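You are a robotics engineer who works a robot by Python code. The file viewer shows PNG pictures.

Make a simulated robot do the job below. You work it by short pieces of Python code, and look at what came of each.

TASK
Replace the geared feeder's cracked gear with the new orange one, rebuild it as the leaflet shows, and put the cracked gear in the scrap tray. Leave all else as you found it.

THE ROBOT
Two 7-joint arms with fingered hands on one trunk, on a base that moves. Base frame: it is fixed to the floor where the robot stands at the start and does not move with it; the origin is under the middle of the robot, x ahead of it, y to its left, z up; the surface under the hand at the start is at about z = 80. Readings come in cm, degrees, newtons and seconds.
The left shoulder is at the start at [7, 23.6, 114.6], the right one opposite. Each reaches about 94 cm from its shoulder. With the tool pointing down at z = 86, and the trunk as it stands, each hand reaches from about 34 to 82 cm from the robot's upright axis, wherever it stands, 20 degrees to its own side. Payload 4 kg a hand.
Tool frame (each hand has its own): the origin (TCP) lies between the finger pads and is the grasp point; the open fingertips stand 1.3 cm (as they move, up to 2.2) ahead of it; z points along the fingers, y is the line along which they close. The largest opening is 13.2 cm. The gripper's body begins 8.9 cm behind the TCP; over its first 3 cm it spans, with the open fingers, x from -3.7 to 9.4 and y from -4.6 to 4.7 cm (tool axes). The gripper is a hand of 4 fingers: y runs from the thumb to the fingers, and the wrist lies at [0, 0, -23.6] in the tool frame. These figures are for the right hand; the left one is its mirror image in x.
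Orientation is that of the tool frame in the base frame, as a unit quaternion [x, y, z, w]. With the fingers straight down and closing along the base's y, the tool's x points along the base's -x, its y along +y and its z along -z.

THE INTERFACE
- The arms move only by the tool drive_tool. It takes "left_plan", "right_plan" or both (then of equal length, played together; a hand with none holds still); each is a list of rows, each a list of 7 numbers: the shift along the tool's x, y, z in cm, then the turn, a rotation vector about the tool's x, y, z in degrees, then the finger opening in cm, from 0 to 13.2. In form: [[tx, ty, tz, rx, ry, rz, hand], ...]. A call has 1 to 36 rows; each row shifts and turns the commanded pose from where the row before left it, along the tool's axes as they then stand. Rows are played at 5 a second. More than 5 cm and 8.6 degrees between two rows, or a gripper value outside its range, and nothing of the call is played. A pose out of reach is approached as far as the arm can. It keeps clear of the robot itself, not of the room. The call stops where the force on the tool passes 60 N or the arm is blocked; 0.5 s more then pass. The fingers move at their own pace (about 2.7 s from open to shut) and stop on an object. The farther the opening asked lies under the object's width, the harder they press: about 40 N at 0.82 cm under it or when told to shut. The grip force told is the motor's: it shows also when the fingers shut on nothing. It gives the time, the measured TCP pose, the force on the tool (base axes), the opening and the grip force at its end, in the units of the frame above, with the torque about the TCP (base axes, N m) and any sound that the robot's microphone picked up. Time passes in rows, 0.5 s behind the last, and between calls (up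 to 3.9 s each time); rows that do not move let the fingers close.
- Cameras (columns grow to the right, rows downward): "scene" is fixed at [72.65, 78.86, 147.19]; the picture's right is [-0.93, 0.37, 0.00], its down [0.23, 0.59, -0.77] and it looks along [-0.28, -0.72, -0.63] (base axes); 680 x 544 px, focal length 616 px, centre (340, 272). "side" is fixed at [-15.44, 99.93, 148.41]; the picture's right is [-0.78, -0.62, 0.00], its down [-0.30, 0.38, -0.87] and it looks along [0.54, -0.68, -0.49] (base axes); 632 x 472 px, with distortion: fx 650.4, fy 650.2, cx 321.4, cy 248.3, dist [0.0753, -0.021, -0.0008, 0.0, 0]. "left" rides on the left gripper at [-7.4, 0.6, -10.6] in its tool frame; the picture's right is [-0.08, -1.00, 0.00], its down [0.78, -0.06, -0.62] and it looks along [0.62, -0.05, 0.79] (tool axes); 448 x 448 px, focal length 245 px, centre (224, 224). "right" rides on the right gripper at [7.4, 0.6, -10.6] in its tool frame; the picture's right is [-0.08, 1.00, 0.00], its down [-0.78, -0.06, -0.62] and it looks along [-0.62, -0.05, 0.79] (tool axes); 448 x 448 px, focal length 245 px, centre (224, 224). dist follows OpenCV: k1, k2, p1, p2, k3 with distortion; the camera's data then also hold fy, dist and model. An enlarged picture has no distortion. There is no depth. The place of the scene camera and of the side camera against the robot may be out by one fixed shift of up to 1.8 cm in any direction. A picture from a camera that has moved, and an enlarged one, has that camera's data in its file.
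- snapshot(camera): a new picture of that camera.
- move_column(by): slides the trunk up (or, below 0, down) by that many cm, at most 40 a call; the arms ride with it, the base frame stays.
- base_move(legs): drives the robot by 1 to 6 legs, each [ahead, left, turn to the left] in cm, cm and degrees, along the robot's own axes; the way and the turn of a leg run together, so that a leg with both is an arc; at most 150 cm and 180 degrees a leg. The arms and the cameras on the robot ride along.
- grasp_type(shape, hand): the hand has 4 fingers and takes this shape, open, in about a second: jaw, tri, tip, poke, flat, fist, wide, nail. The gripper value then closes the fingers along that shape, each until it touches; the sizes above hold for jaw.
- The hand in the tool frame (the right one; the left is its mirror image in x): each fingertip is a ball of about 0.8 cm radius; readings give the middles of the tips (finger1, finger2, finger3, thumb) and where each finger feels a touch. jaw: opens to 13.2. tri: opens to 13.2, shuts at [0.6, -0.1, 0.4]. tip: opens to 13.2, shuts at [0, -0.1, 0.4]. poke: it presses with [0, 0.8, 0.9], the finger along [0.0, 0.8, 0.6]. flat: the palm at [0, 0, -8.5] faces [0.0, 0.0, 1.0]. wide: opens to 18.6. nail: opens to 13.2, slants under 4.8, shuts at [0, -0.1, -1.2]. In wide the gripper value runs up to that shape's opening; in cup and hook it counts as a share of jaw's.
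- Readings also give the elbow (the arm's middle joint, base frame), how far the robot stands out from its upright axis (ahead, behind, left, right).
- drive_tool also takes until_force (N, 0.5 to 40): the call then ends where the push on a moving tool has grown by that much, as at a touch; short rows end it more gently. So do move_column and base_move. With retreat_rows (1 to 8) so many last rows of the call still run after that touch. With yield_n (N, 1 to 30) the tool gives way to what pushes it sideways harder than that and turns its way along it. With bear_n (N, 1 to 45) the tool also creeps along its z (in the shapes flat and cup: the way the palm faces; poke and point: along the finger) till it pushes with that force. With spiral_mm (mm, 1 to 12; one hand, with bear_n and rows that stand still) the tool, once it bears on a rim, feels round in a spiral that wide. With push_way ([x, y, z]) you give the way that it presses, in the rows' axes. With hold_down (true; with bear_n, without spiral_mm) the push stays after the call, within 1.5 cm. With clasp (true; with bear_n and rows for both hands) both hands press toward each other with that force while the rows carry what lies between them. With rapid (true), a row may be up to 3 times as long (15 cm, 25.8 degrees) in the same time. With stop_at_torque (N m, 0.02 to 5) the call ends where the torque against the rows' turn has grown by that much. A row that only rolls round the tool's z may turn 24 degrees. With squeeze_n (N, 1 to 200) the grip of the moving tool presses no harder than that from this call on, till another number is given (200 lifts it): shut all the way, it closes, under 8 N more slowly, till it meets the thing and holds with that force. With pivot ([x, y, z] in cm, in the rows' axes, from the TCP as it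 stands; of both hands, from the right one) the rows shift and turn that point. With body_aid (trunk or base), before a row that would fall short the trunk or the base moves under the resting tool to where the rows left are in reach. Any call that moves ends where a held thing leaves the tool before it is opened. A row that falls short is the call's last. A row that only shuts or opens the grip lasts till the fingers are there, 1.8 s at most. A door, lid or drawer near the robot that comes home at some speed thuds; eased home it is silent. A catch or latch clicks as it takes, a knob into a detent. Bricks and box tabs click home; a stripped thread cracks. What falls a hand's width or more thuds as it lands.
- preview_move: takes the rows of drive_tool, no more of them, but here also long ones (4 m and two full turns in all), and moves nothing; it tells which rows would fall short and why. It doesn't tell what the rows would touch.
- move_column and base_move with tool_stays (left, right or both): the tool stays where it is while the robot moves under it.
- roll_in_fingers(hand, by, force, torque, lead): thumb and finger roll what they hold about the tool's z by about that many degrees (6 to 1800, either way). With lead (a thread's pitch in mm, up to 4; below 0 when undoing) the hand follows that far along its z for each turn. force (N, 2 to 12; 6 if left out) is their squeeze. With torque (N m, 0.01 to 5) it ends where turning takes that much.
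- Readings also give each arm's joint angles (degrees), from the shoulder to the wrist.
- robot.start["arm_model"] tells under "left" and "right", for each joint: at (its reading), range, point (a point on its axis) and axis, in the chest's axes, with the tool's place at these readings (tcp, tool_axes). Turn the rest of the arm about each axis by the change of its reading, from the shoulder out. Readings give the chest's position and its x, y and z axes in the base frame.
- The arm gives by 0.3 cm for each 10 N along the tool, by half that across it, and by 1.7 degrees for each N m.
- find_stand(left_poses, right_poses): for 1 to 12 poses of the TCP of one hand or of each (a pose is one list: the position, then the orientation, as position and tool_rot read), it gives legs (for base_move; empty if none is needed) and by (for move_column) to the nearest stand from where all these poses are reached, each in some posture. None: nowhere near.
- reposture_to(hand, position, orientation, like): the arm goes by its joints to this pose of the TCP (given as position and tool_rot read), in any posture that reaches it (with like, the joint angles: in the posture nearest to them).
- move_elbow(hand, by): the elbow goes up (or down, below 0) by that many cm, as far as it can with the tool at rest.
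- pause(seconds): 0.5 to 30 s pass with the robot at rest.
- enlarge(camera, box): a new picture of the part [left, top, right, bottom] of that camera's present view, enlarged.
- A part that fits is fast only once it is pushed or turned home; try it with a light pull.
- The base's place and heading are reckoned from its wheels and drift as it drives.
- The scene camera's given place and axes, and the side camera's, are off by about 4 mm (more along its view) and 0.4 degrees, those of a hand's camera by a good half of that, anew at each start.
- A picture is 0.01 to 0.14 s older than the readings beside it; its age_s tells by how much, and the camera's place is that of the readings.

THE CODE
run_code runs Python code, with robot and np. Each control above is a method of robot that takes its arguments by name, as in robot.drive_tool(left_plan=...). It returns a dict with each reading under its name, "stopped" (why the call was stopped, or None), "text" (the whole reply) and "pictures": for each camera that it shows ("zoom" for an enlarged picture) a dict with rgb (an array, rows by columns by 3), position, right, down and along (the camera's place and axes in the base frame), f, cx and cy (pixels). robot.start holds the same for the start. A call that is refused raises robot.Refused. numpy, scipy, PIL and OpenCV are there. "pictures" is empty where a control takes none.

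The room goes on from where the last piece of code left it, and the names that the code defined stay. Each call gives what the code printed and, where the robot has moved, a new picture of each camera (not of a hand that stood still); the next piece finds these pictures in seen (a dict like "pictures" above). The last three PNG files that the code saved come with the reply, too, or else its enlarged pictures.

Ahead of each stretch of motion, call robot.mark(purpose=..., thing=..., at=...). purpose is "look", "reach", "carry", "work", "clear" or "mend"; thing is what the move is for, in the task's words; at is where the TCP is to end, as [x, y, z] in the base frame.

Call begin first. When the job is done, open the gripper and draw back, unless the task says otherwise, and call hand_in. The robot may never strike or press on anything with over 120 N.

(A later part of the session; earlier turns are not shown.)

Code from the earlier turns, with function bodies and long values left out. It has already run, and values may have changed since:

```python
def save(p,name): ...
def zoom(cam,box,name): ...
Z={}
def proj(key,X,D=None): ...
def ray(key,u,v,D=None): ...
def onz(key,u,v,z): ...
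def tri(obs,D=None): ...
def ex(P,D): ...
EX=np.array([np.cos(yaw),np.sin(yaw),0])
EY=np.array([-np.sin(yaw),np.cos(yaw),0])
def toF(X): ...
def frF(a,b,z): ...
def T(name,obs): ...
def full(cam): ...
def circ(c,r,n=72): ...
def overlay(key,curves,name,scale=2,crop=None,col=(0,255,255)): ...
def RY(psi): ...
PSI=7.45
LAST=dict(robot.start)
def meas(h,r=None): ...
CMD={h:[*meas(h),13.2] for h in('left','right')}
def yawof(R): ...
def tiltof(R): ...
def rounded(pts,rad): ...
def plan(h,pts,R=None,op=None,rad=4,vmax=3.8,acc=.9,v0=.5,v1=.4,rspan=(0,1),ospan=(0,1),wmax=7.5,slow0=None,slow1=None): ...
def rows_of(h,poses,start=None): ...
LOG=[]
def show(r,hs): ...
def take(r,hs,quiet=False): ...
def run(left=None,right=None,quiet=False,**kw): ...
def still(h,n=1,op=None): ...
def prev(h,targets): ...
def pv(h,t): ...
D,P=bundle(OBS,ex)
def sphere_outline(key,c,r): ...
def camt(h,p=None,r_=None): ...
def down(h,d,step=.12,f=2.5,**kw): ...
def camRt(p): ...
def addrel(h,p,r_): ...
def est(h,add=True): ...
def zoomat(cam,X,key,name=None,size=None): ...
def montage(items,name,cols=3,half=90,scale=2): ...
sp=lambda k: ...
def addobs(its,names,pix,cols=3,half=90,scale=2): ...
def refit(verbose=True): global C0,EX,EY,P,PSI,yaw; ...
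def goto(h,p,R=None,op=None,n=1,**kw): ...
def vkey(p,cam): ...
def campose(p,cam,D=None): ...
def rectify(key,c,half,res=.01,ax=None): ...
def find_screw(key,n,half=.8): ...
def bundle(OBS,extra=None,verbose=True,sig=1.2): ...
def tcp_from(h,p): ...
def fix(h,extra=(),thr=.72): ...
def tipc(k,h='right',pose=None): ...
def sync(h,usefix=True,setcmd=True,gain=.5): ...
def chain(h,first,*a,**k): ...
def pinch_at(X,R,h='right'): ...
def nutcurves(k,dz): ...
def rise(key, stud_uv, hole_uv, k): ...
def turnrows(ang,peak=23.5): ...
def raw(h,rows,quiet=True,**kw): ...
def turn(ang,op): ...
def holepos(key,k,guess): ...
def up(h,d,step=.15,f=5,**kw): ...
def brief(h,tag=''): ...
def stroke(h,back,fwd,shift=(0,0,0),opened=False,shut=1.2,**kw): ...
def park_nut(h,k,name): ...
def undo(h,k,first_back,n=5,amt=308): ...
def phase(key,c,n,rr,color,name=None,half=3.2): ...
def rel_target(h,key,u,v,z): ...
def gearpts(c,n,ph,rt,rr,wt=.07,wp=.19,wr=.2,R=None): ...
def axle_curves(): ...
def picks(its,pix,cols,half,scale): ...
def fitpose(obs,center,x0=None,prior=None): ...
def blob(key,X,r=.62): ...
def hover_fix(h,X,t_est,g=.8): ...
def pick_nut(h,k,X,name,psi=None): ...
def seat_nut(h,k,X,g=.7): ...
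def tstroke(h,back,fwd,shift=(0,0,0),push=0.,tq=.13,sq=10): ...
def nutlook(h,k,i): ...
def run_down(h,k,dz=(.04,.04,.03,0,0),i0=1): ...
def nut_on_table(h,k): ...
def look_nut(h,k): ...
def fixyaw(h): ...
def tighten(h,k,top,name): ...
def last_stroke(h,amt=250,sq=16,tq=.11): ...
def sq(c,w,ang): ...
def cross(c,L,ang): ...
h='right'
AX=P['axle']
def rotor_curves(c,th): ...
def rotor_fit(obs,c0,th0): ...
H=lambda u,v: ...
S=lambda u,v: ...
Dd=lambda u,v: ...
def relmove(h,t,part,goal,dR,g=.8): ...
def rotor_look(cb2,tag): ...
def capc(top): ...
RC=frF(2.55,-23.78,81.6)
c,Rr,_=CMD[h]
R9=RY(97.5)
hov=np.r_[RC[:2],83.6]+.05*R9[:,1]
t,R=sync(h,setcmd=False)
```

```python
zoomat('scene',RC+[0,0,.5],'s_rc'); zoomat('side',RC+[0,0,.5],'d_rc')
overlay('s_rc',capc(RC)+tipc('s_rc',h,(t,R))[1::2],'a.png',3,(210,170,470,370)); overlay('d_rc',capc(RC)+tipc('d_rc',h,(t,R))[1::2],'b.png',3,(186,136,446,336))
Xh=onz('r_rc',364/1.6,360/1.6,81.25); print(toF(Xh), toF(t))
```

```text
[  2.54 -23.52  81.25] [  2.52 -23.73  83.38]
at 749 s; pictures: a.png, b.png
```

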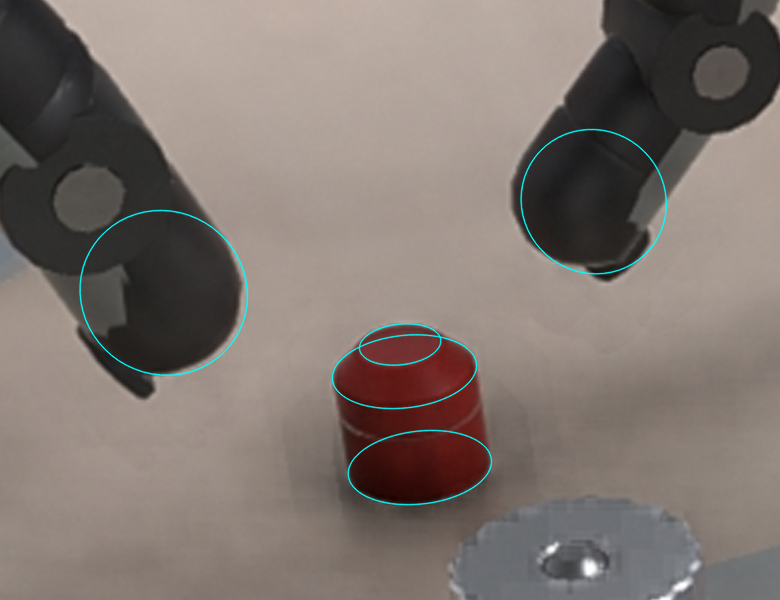

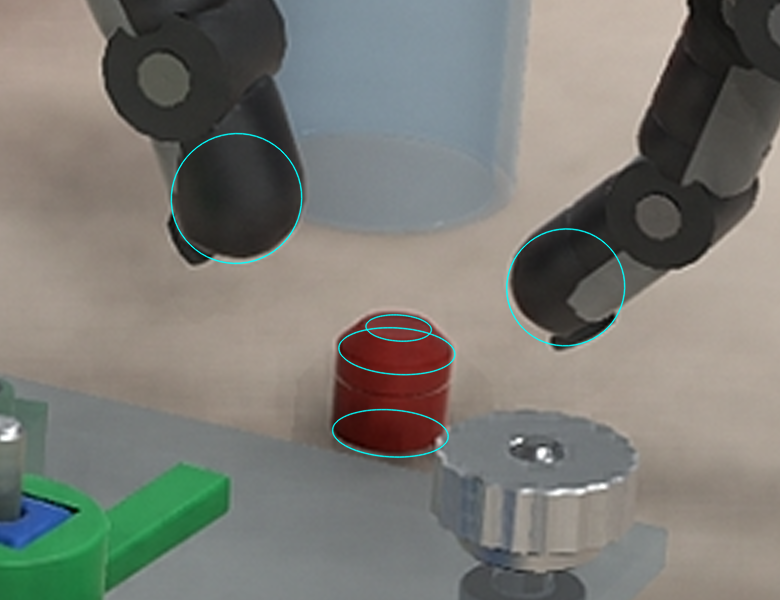

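```python
c,Rr,_=CMD[h]; e=.17*EY-.03*EX
r=run(right=plan(h,[c+e-[0,0,.7],c+e-[0,0,1.5]],op=2.8,rad=.3,vmax=.6,v0=.4,v1=.2),quiet=True)
r=down(h,.5,.1,1.5,quiet=True); brief(h,'at cap')
r=run(right=still(h,1,.2),squeeze_n=14,quiet=True); brief(h,'shut')
t,R=sync(h,setcmd=False)
zoomat(h,RC,'r_rc2',None,110); overlay('r_rc2',capc(RC),'a.png',1.6)
zoomat('scene',RC+[0,0,.5],'s_rc'); zoomat('side',RC+[0,0,.5],'d_rc')
overlay('s_rc',capc(RC),'b.png',3,(210,170,470,370)); overlay('d_rc',capc(RC),'c.png',3,(186,136,446,336))
```

```text
at cap F [  2.58 -23.64  81.54] yaw 97.5 tilt [ 0.5  -0.13] force [-0.2, -0.4, 0.9] tq [-0.01, -0.01, -0.02] grip 0.1 open 2.73 j7 -52.0 None []
shut F [  2.57 -23.63  81.52] yaw 97.5 tilt [ 0.5  -0.13] force [-0.2, 0.8, -0.2] tq [0.02, -0.04, -0.02] grip 6.5 open 1.12 j7 -52.0 None ['right_touch: [-, [0.17, 0.79, 0.45], -, [0.05, -0.76, 0.41]]']
    est right [ 58.26 -31.95  81.52] F [  2.52 -23.6   81.52] yaw 97.54 tilt [ 0.42 -0.08] vs cmd [ 0.05  0.02 -0.08] vs read [-0.05  0.02  0.  ]
at 753 s; pictures: scene, right, side, a.png, b.png, c.png
```

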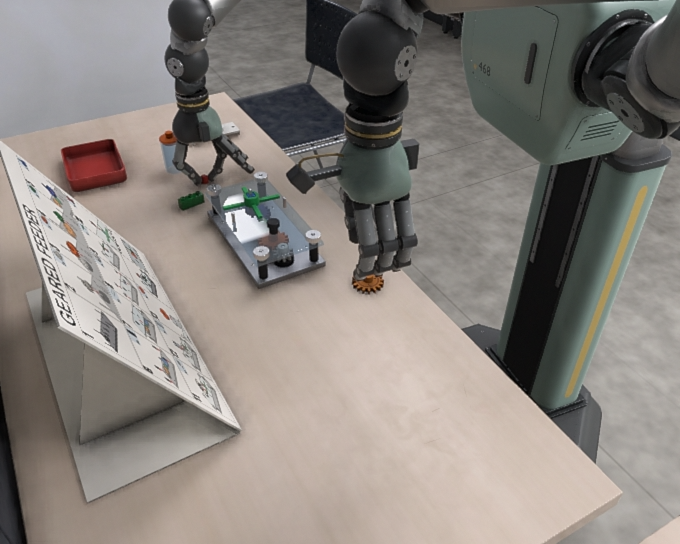

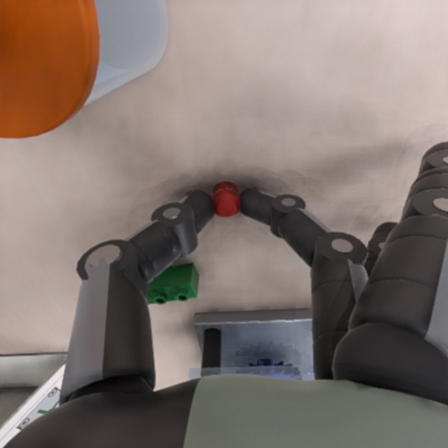

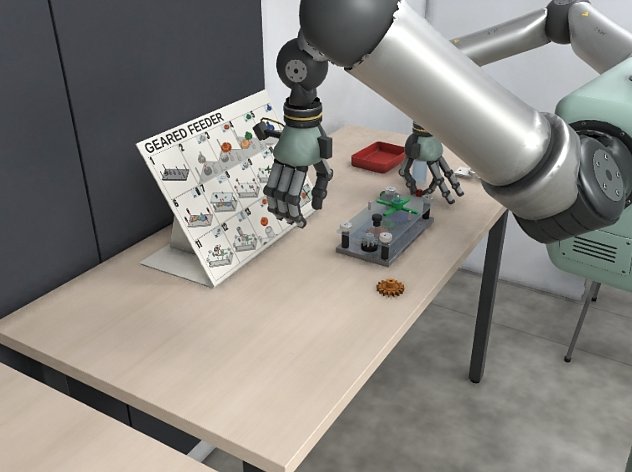

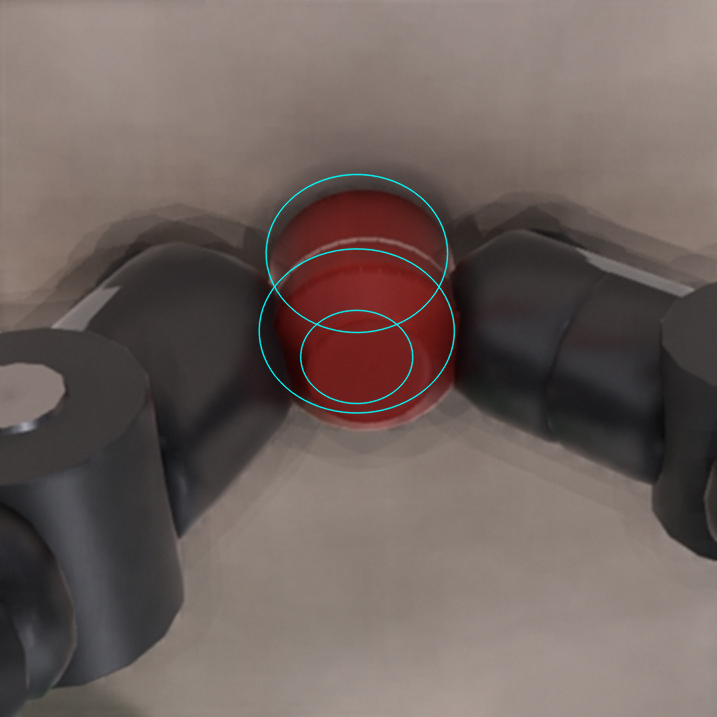

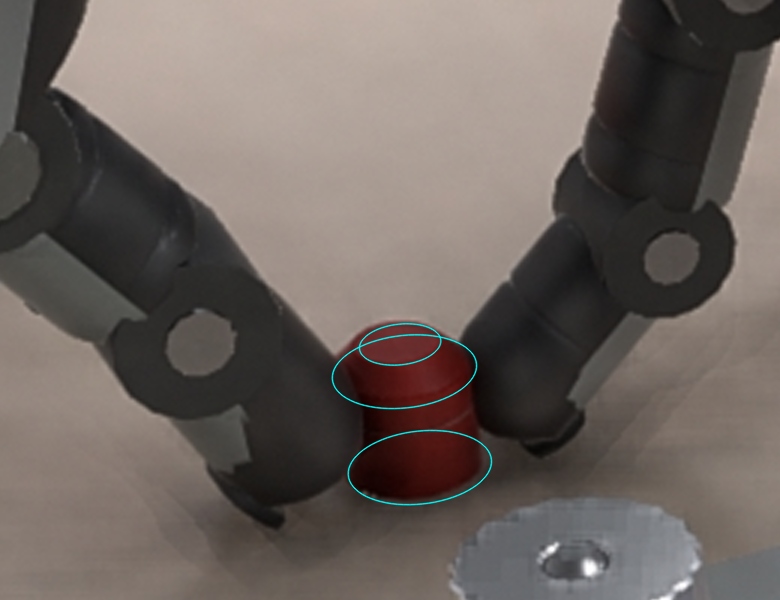

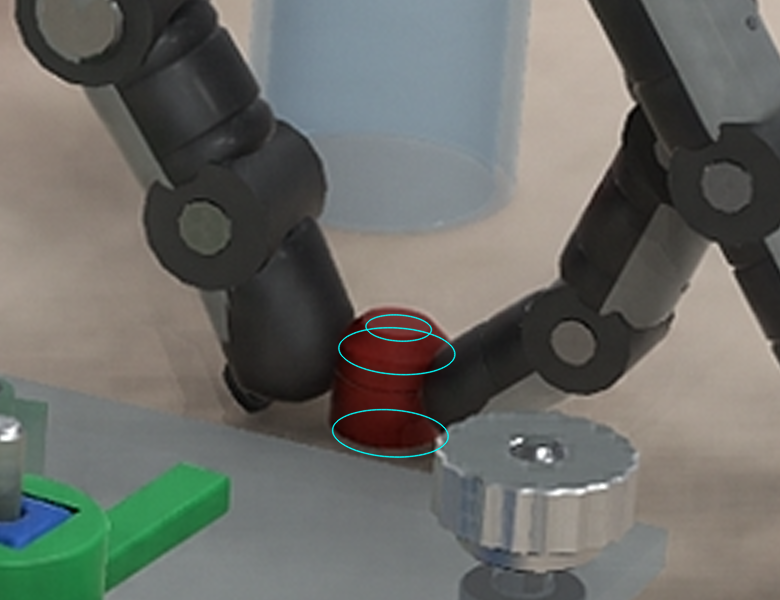

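```python
robot.mark(purpose='carry',thing='red cap',at=np.r_[AX[:2],88.9].tolist())
c,Rr,_=CMD[h]; top=np.r_[AX[:2],90.15]
r=run(right=plan(h,[np.r_[c[:2],91.6],np.r_[top[:2],91.9],top],rad=[4,1.5],vmax=2.6,acc=.6,v0=.3,v1=.25,slow1=(1.,.45)),quiet=True); brief(h,'over axle')
t,R=sync(h,setcmd=False)
def cap_look(Xc,tag):
    cv=capc(Xc)+[circ(P['axle'],.17),circ(P['axle']-[0,0,.15],.28),circ(P['axle']-[0,0,1.2],.28)]
    zoomat(h,Xc-[0,0,1],'r_rc'+tag,None,110); zoomat('scene',Xc-[0,0,1.2],'s_rc'+tag); zoomat('side',Xc-[0,0,1.2],'d_rc'+tag)
    overlay('r_rc'+tag,cv,'a.png',1.6); overlay('s_rc'+tag,cv,'b.png',4,(260,190,420,360)); overlay('d_rc'+tag,cv,'c.png',4,(236,155,396,315))
Xc=t+[0,0,.13]; print(toF(Xc)); cap_look(Xc,'3')
```

```text
over axle F [-0.19 -4.5  89.91] yaw 97.7 tilt [ 0.41 -0.05] force [-0.3, -0.7, 0.2] tq [0.0, -0.02, 0.01] grip 6.6 open 1.12 j7 -23.7 None ['right_touch: [-, [0.08, 0.75, 0.46], -, [0.04, -0.85, 0.39]]']
    fix right ['scNR', 'scFR'] [-0.   -0.03 -0.1  -0.04 -0.    0.03] cost 1.5
    est right [ 53.2  -13.27  89.93] F [-0.06 -4.42 89.93] yaw 97.55 tilt [ 0.48 -0.16] vs cmd [-0.08  0.07 -0.22] vs read [0.12 0.1  0.02]
[-0.06 -4.42 90.06]
at 757 s; pictures: scene, right, side, a.png, b.png, c.png
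```

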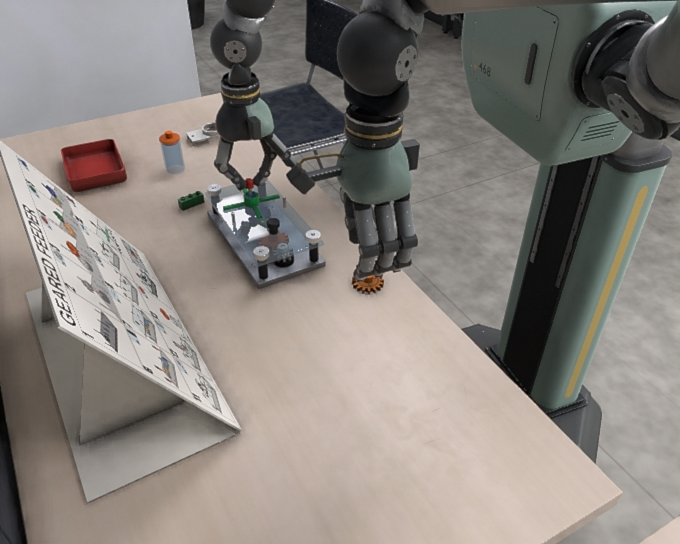

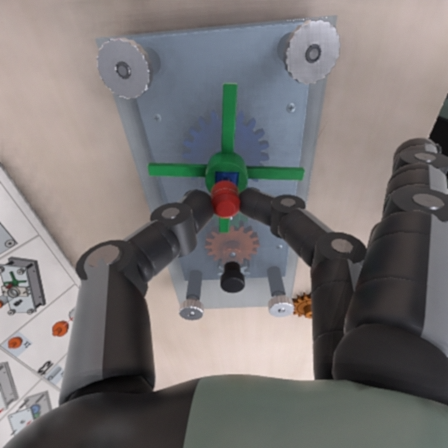

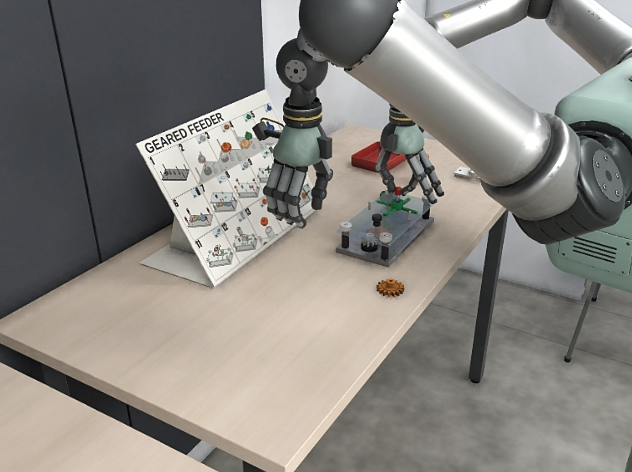

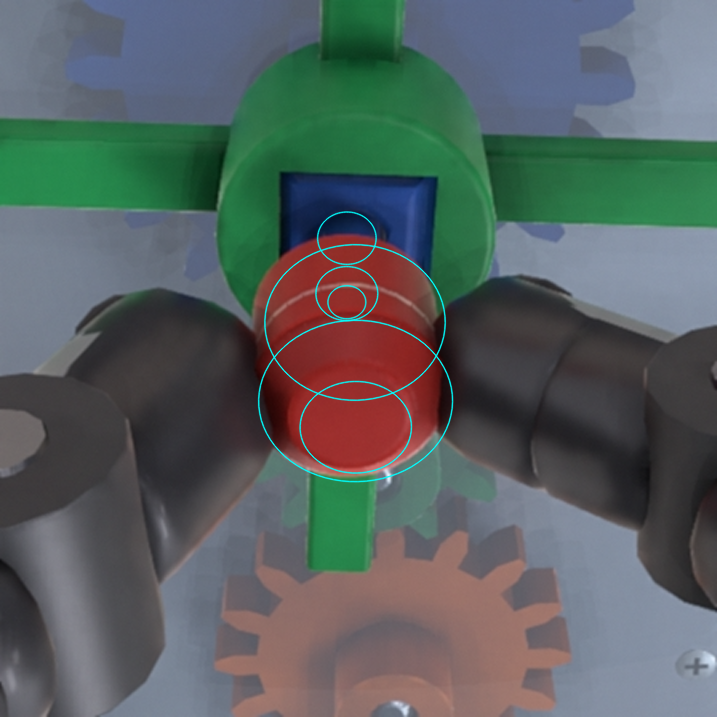

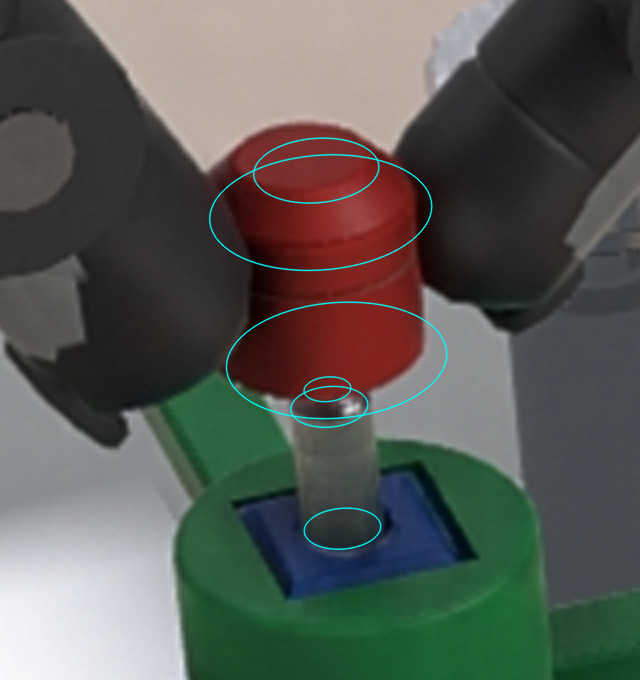

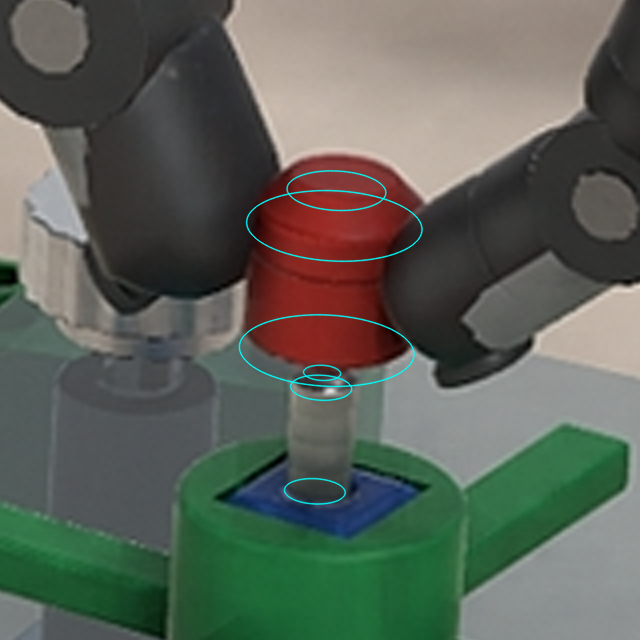

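```python
Xt=T('cap top',[('r_rc3',347/1.6,418/1.6),('s_rc3',260+302/4,190+157/4),('d_rc3',236+338/4,155+174/4)])
B0=Xc-[0,0,1.6]
Xb=T('cap bottom',[('r_rc3',*(proj('r_rc3',B0)+np.array([-12,-10])/1.6)),('s_rc3',*(proj('s_rc3',B0)+np.array([-22,-20])/4)),('d_rc3',*(proj('d_rc3',B0)+np.array([4,-18])/4))])
print('axle',toF(AX),'axis tilt',np.degrees((Xt-Xb)[:2]/1.6))
```

```text
cap top [-0.   -4.57 90.14] [ 53.28 -13.41  90.14] [array([0.2, 0.5]), array([-0.5, -0.6]), array([0. , 0.6])]
cap bottom [ 0.02 -4.6  88.56] [ 53.3  -13.44  88.56] [array([ 1. , -0.9]), array([ 0.3, -0.1]), array([-0.7, -0.2])]
axle [ 0.01 -4.5  88.19] axis tilt [-0.91  1.16]
at 757 s; pictures: none, as the robot has not moved
```

```python
robot.mark(purpose='work',thing='red cap',at=np.r_[AX[:2],88.8].tolist())
c,Rr,o=CMD[h]; e=np.r_[(AX-Xb)[:2],0]
pl=[[c+e*f-[0,0,z],Rr,o] for f,z in [(.6,.05),(1,.15)]+[(1,z) for z in np.arange(.27,1.5,.11)]]
r=run(right=pl,until_force=5,yield_n=2,quiet=True); brief(h,'on')
t2,R2=sync(h,setcmd=False); Xc2=Xt+(t2-t); print(toF(Xc2)); cap_look(np.r_[AX[:2],Xc2[2]],'4')
```

```text
fix right ['scFL', 'scNR', 'scFR'] [-0.03  0.05 -0.02  0.01  0.03  0.02] cost 0.5
    est right [ 53.19 -13.2   88.79] F [-0.06 -4.34 88.79] yaw 97.56 tilt [ 0.39 -0.12] vs cmd [-0.06  0.04  0.12] vs read [ 0.07 -0.02 -0.11]
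on F [-0.13 -4.32 88.9 ] yaw 97.5 tilt [ 0.41 -0.05] force [-0.3, 0.8, 1.1] tq [0.01, 0.01, -0.02] grip 11.8 open 1.21 j7 -23.5 stopped in row 14 (right hand): the force on the tool changed by as much as was asked; the commanded pose now lies on the row's line, as far along as the tool got ['right_touch: [-, [0.09, 0.77, 0.54], -, [0.09, -0.83, 0.27]]']
    fix right ['scNL', 'scFL', 'scNR', 'scFR'] [-0.03  0.05 -0.02  0.01  0.02  0.03] cost 0.5
    est right [ 53.19 -13.2   88.79] F [-0.06 -4.34 88.79] yaw 97.57 tilt [ 0.4  -0.12] vs cmd [-0.  0. -0.] vs read [ 0.07 -0.02 -0.11]
[-0.   -4.49 88.99]
at 760 s; pictures: scene, right, side, a.png, b.png, c.png
```

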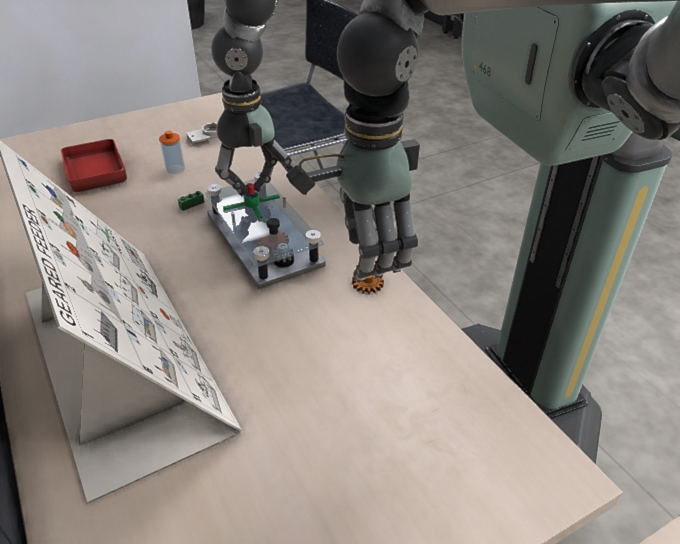

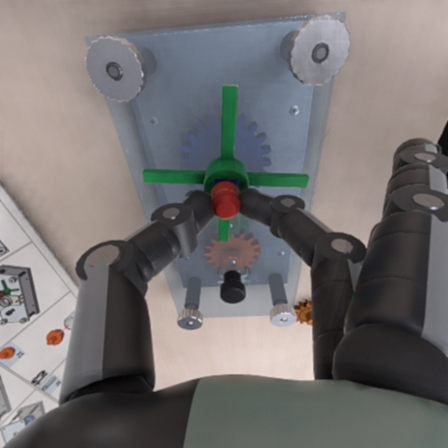

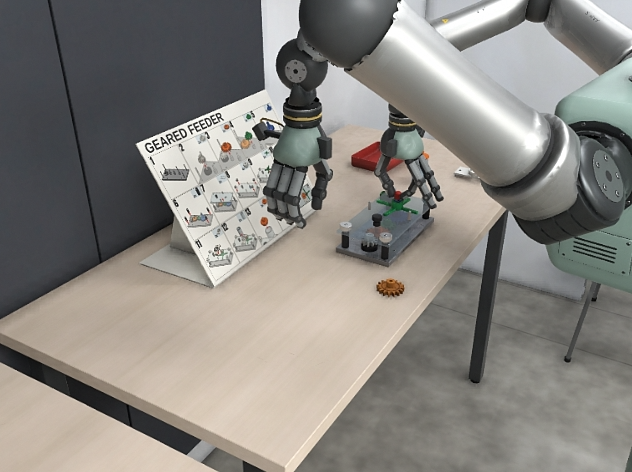

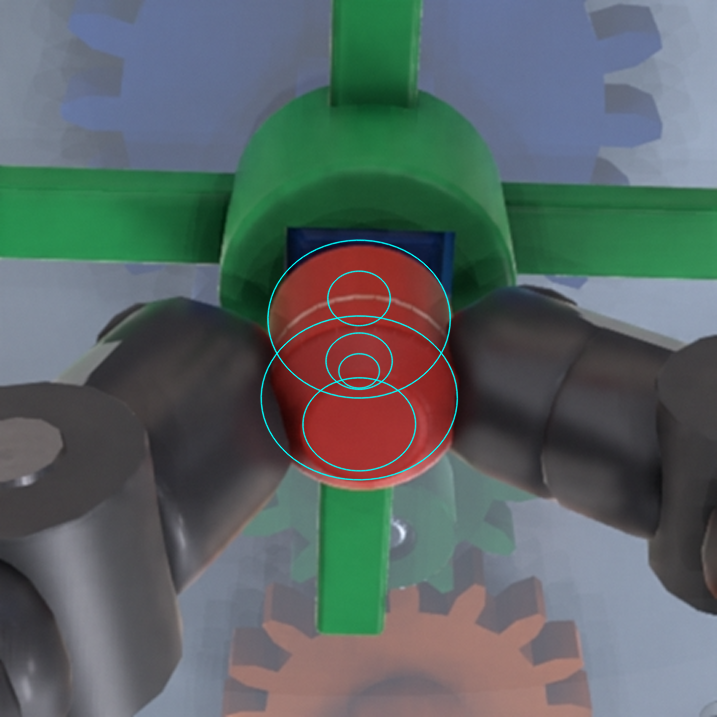

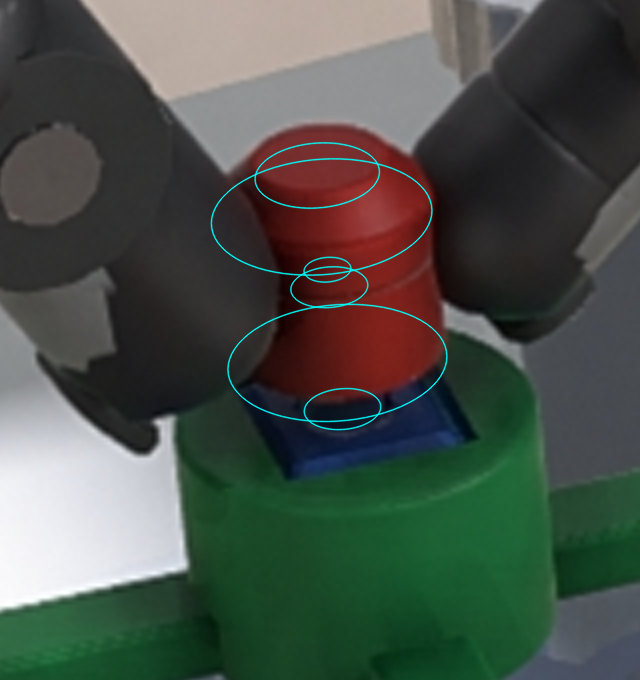

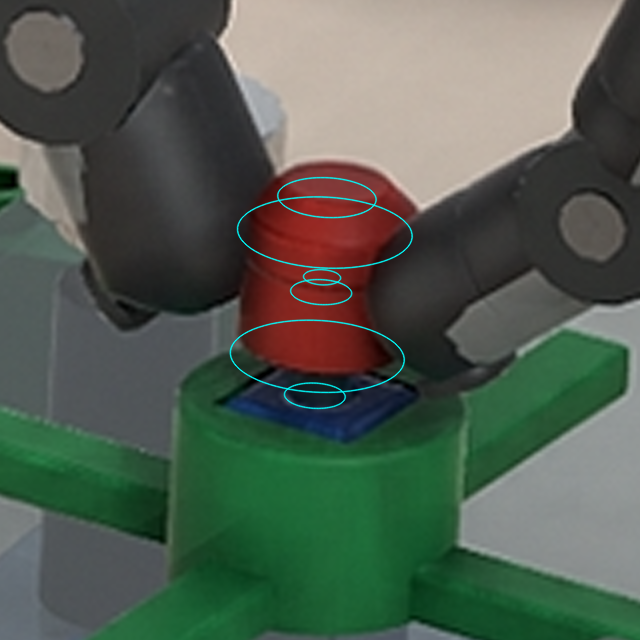

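```python
r=down(h,.75,.09,14,quiet=True); brief(h,'press'); print([l for l in LAST['text'].splitlines() if 'heard' in l])
t2,R2=sync(h,setcmd=False)
seat=np.r_[AX[:2],89.05]; cap_look(seat,'5')
overlay('s_red',capc(seat),'a.png',3,(240,170,440,380))
```

```text
press F [-0.15 -4.35 88.51] yaw 97.7 tilt [ 0.57 -0.04] force [-1.4, 1.5, 6.7] tq [-0.01, -0.04, 0.02] grip 15.1 open 1.38 j7 -23.5 None ['right_touch: [-, [0.07, 0.75, 0.29], -, [0.11, -0.84, 0.13]]', 'heard: snap']
['heard: snap']
    fix right ['scFL', 'scNR', 'scFR'] [-0.03 -0.06 -0.    0.01  0.01  0.04] cost 0.9
    est right [ 53.25 -13.12  88.52] F [ 0.01 -4.28 88.52] yaw 97.59 tilt [ 0.51 -0.12] vs cmd [0.06 0.07 0.48] vs read [0.15 0.09 0.01]
at 762 s; pictures: scene, right, side, b.png, c.png, a.png
```

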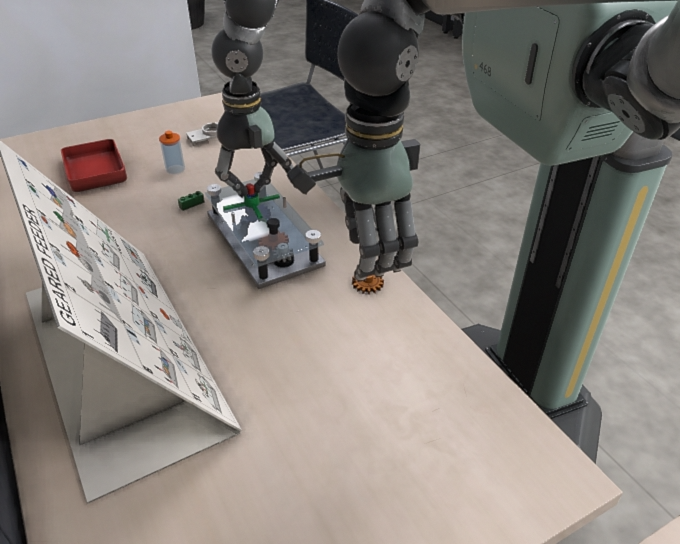

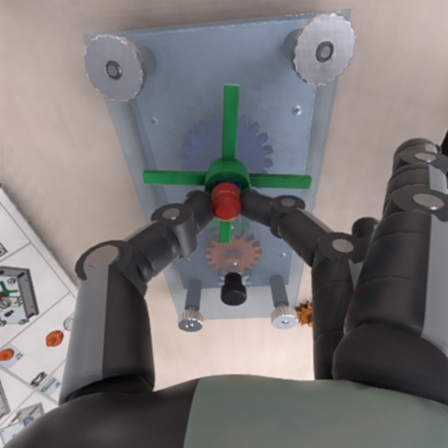

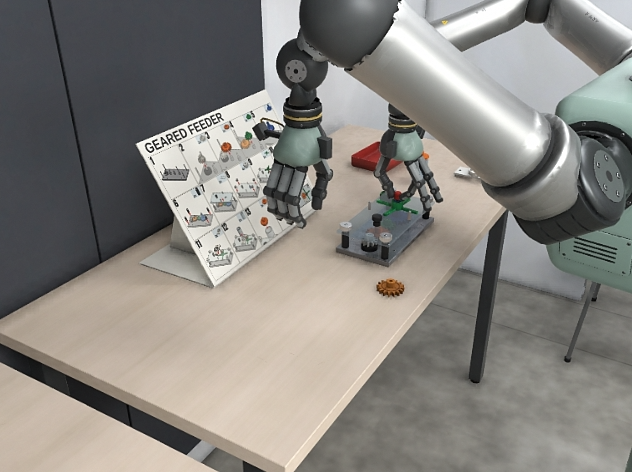

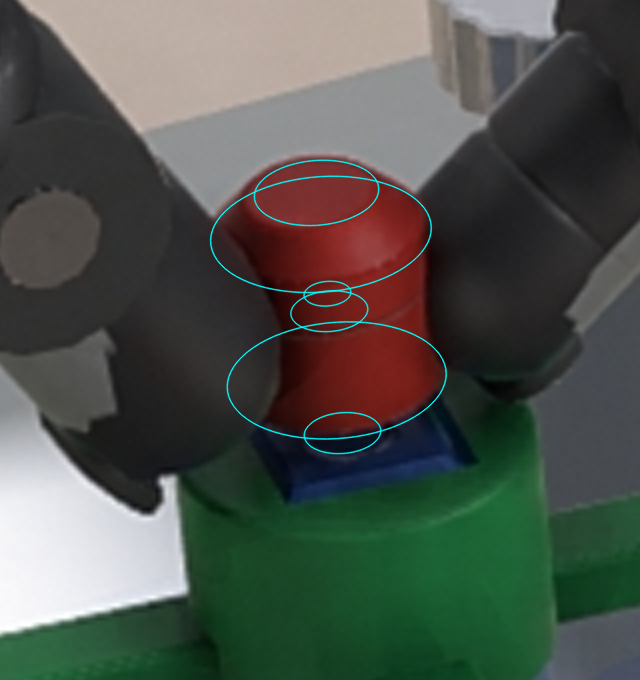

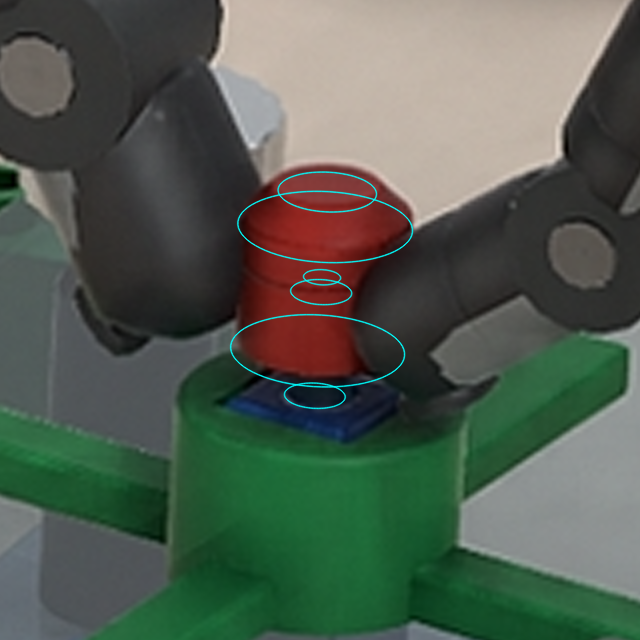

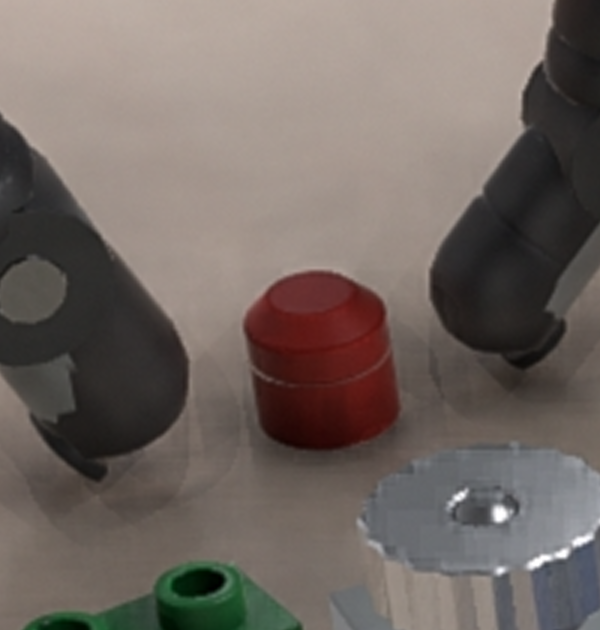

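```python
c,Rr,o=CMD[h]
r=run(right=[[c+[0,0,z],Rr,o] for z in (.15,.3,.42)],quiet=True); brief(h,'eased')
if LAST['right_contact_force'][2]>-1.5:
    r=up(h,.5,.06,max(1.,2.3+LAST['right_contact_force'][2]),quiet=True); brief(h,'pull')
cap_look(seat,'6')
```

```text
eased F [-0.07 -4.24 88.58] yaw 97.7 tilt [ 0.5  -0.13] force [0.3, 1.3, 2.6] tq [0.0, 0.01, 0.02] grip 14.2 open 1.32 j7 -23.5 None ['right_touch: [-, [0.12, 0.77, 0.27], -, [0.09, -0.86, 0.35]]']
    fix right ['scNL', 'scFL', 'scNR', 'scFR'] [-0.05 -0.03 -0.02  0.01  0.03 -0.  ] cost 0.8
    est right [ 53.2  -13.12  88.65] F [-0.04 -4.27 88.65] yaw 97.62 tilt [ 0.38 -0.22] vs cmd [ 0.    0.08 -0.31] vs read [ 0.1  -0.03 -0.12]
pull F [-0.14 -4.23 88.77] yaw 97.7 tilt [ 0.41 -0.05] force [-0.4, 2.4, -2.0] tq [0.0, -0.03, -0.02] grip 13.8 open 1.28 j7 -23.4 stopped in row 8 (right hand): the force on the tool changed by as much as was asked; the commanded pose now lies on the row's line, as far along as the tool got ['right_touch: [-, [0.05, 0.81, 0.33], -, [0.11, -0.79, 0.35]]']
at 765 s; pictures: scene, side, a.png, b.png, c.png
```

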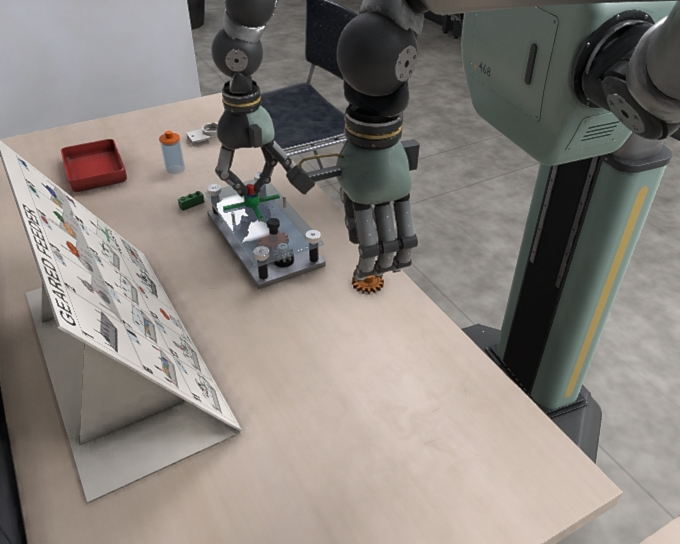

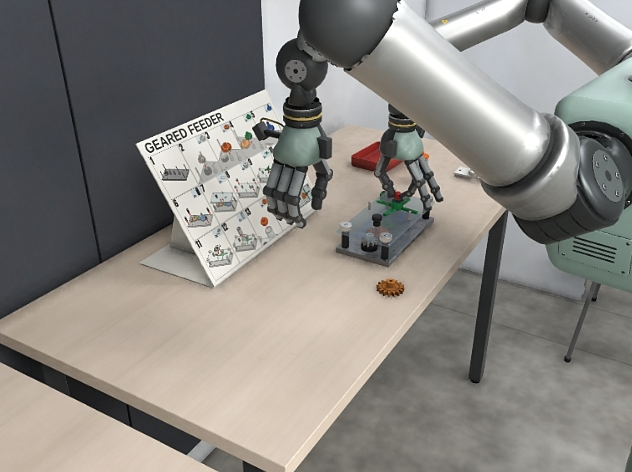

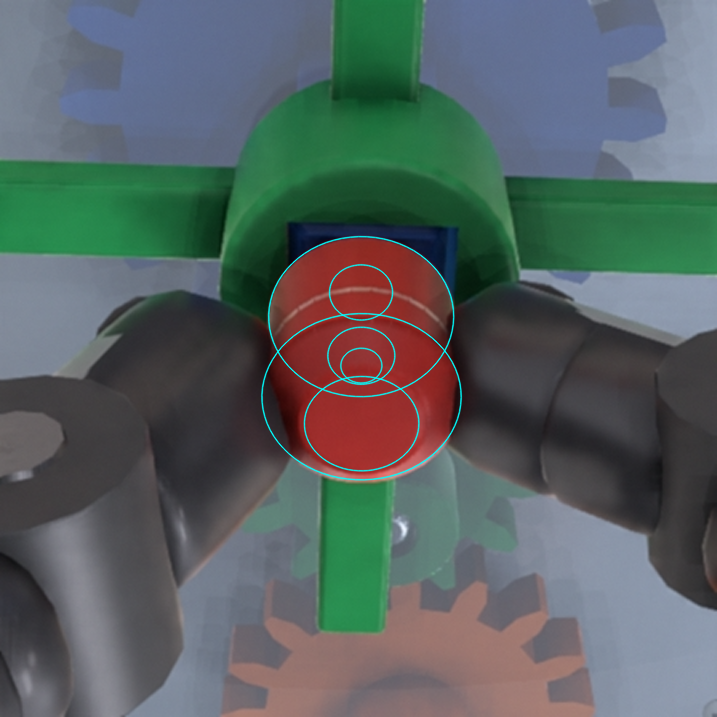

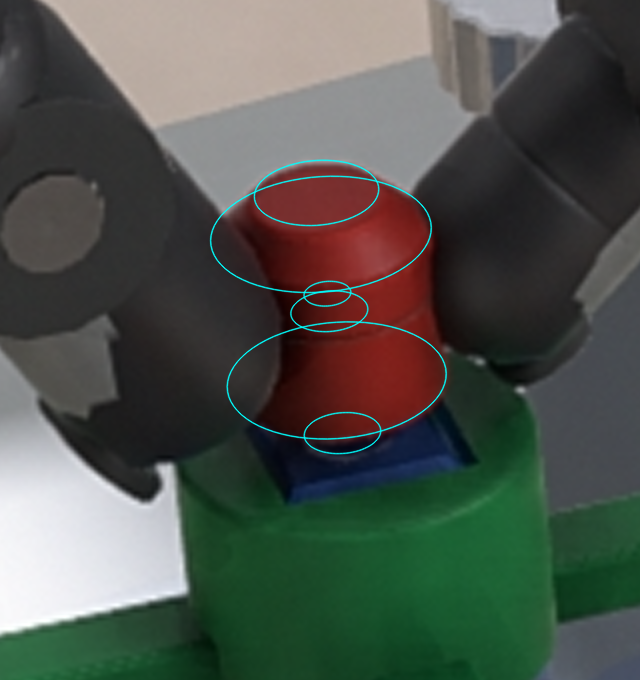

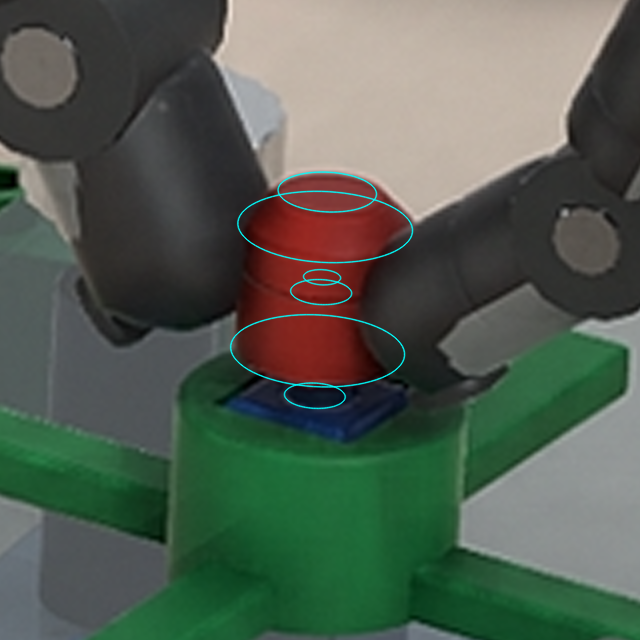

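```python
BR=frF(-5.88,-42.02,81.3)
robot.mark(purpose='reach',thing='white bridge',at=np.r_[BR[:2],81.45].tolist())
c,Rr,_=CMD[h]; R9=RY(97.45)
p1=frF(-2,-12,93)
r=run(right=chain(h,[[c.copy(),Rr,3.2]],[np.r_[c[:2],92.5],p1],R9,op=9,rad=2.5,vmax=2.5,acc=.7,v0=.4,v1=.6,ospan=(.2,1)),quiet=True)
take(robot.grasp_type(shape='jaw',hand=h),[h],True); CMD[h][2]=13.2
hov=np.r_[BR[:2],84.3]-.1*R9[:,1]
r=run(right=plan(h,[np.r_[hov[:2],92.5],hov],R9,op=13.2,rad=4.5,vmax=3,acc=.6,v0=.6,v1=.3),quiet=True); brief(h)
t,R=sync(h,setcmd=False)
def rect(c,la,lb,ang=0):
    a=np.radians(ang+PSI); u=np.array([np.cos(a),np.sin(a),0]); v=np.array([-u[1],u[0],0])
    return np.array([np.asarray(c)+s*la*u+q*lb*v for s,q in((1,1),(1,-1),(-1,-1),(-1,1),(1,1))])
def bridge_curves(c,ang=0):
    a=np.radians(ang+PSI); u=np.array([np.cos(a),np.sin(a),0]); c=np.asarray(c)
    return [rect(c,5.8,2.3,ang),circ(c+4.8*u,.33),circ(c-4.8*u,.33),circ(c+[0,0,.9],2.05),circ(c+[0,0,.9],2.35)]
zoomat(h,BR,'r_br',None,300); overlay('r_br',bridge_curves(BR),'a.png',2)
zoomat('scene',BR,'s_br'); overlay('s_br',bridge_curves(BR),'b.png',1.5)
```

```text
F [ -5.69 -42.15  84.25] yaw 97.6 tilt [0.31 0.18] force [-0.6, -0.4, -0.1] tq [-0.03, -0.02, 0.02] grip 0.1 open 13.09 j7 -79.1 None []
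    est right [ 52.5 -51.4  84.2] F [ -5.73 -42.13  84.2 ] yaw 97.56 tilt [0.38 0.16] vs cmd [ 0.07 -0.11 -0.1 ] vs read [-0.04  0.01 -0.05]
at 774 s; pictures: scene, right, side, a.png, b.png
```

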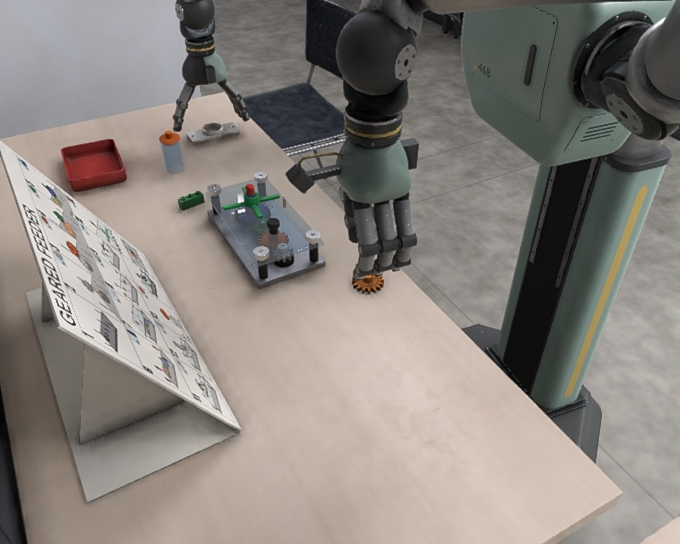

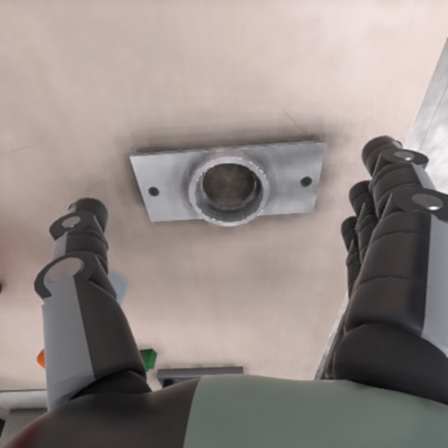

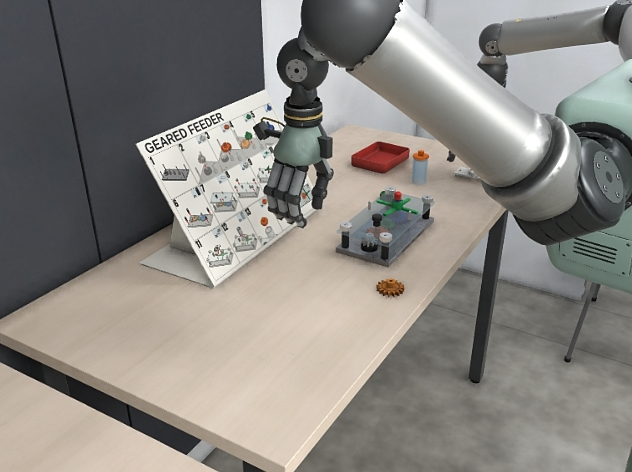

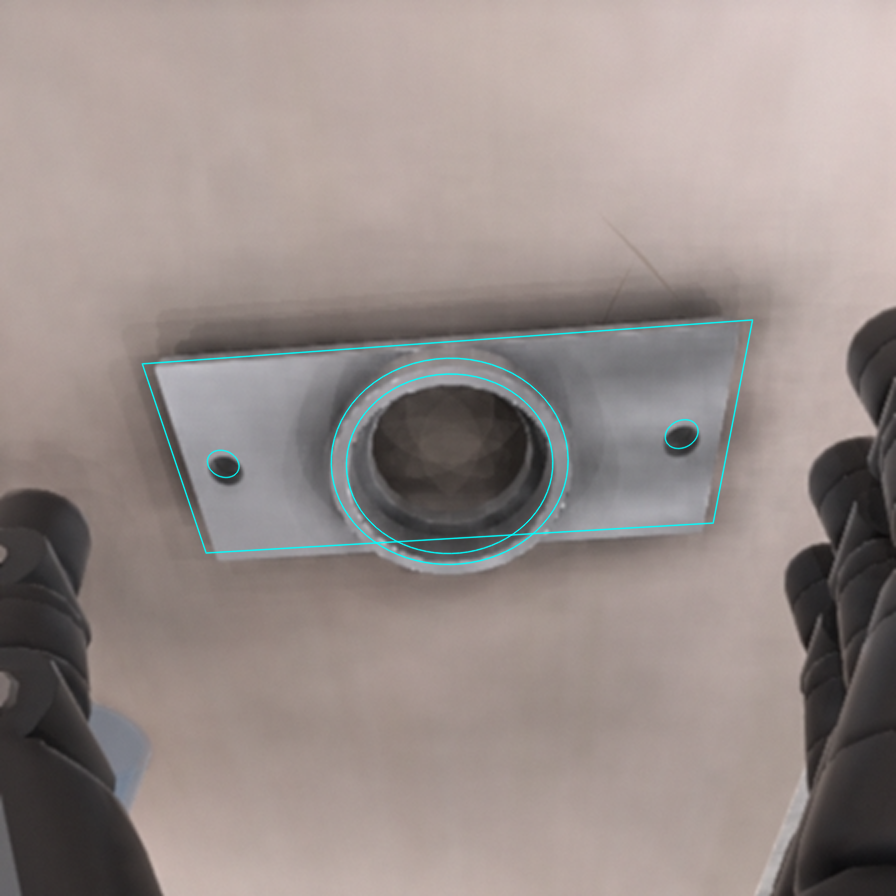

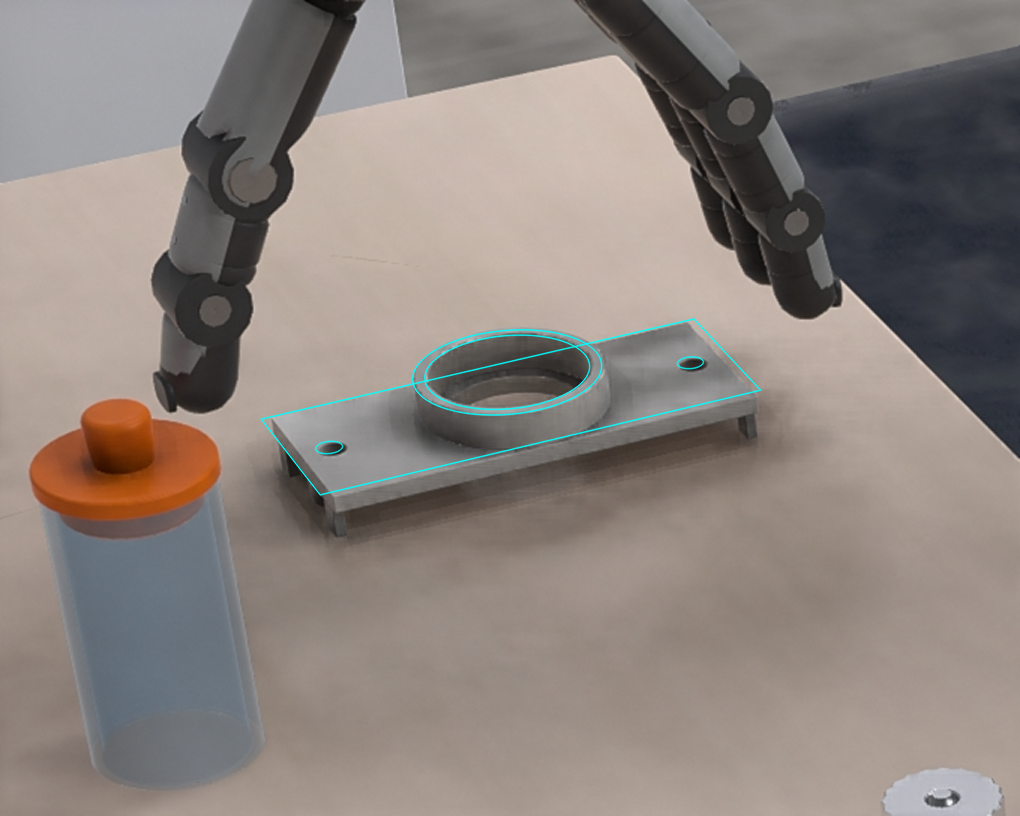

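```python
c,Rr,_=CMD[h]; e=.14*EY-.03*EX
r=run(right=plan(h,[c+e-[0,0,1.2],c+e-[0,0,2.72]],op=12.6,rad=.4,vmax=.9,v0=.4,v1=.2),until_force=3,quiet=True); brief(h,'at bridge')
r=run(right=still(h,1,10.0),squeeze_n=10,quiet=True); brief(h,'shut')
t,R=sync(h,setcmd=False)
zoomat(h,BR,'r_br2',None,300); overlay('r_br2',bridge_curves(BR),'a.png',2)
```

```text
at bridge F [ -5.76 -42.01  81.62] yaw 97.6 tilt [0.31 0.18] force [0.2, 0.5, -0.4] tq [-0.03, -0.03, 0.03] grip 0.0 open 12.65 j7 -78.3 None []
shut F [ -5.77 -42.    81.62] yaw 97.7 tilt [0.4  0.11] force [0.6, 0.6, 0.3] tq [-0.03, -0.02, 0.0] grip 10.5 open 11.14 j7 -78.3 None ['right_touch: [[2.32, 5.54, 0.64], [-0.01, 5.64, 0.72], [-2.29, 5.56, 0.6], [-0.05, -5.56, 0.42]]']
    est right [ 52.47 -51.3   81.6 ] F [ -5.74 -42.03  81.6 ] yaw 97.59 tilt [0.32 0.21] vs cmd [ 0.09 -0.14  0.02] vs read [ 0.03 -0.03 -0.02]
at 777 s; pictures: scene, right, side, a.png
```

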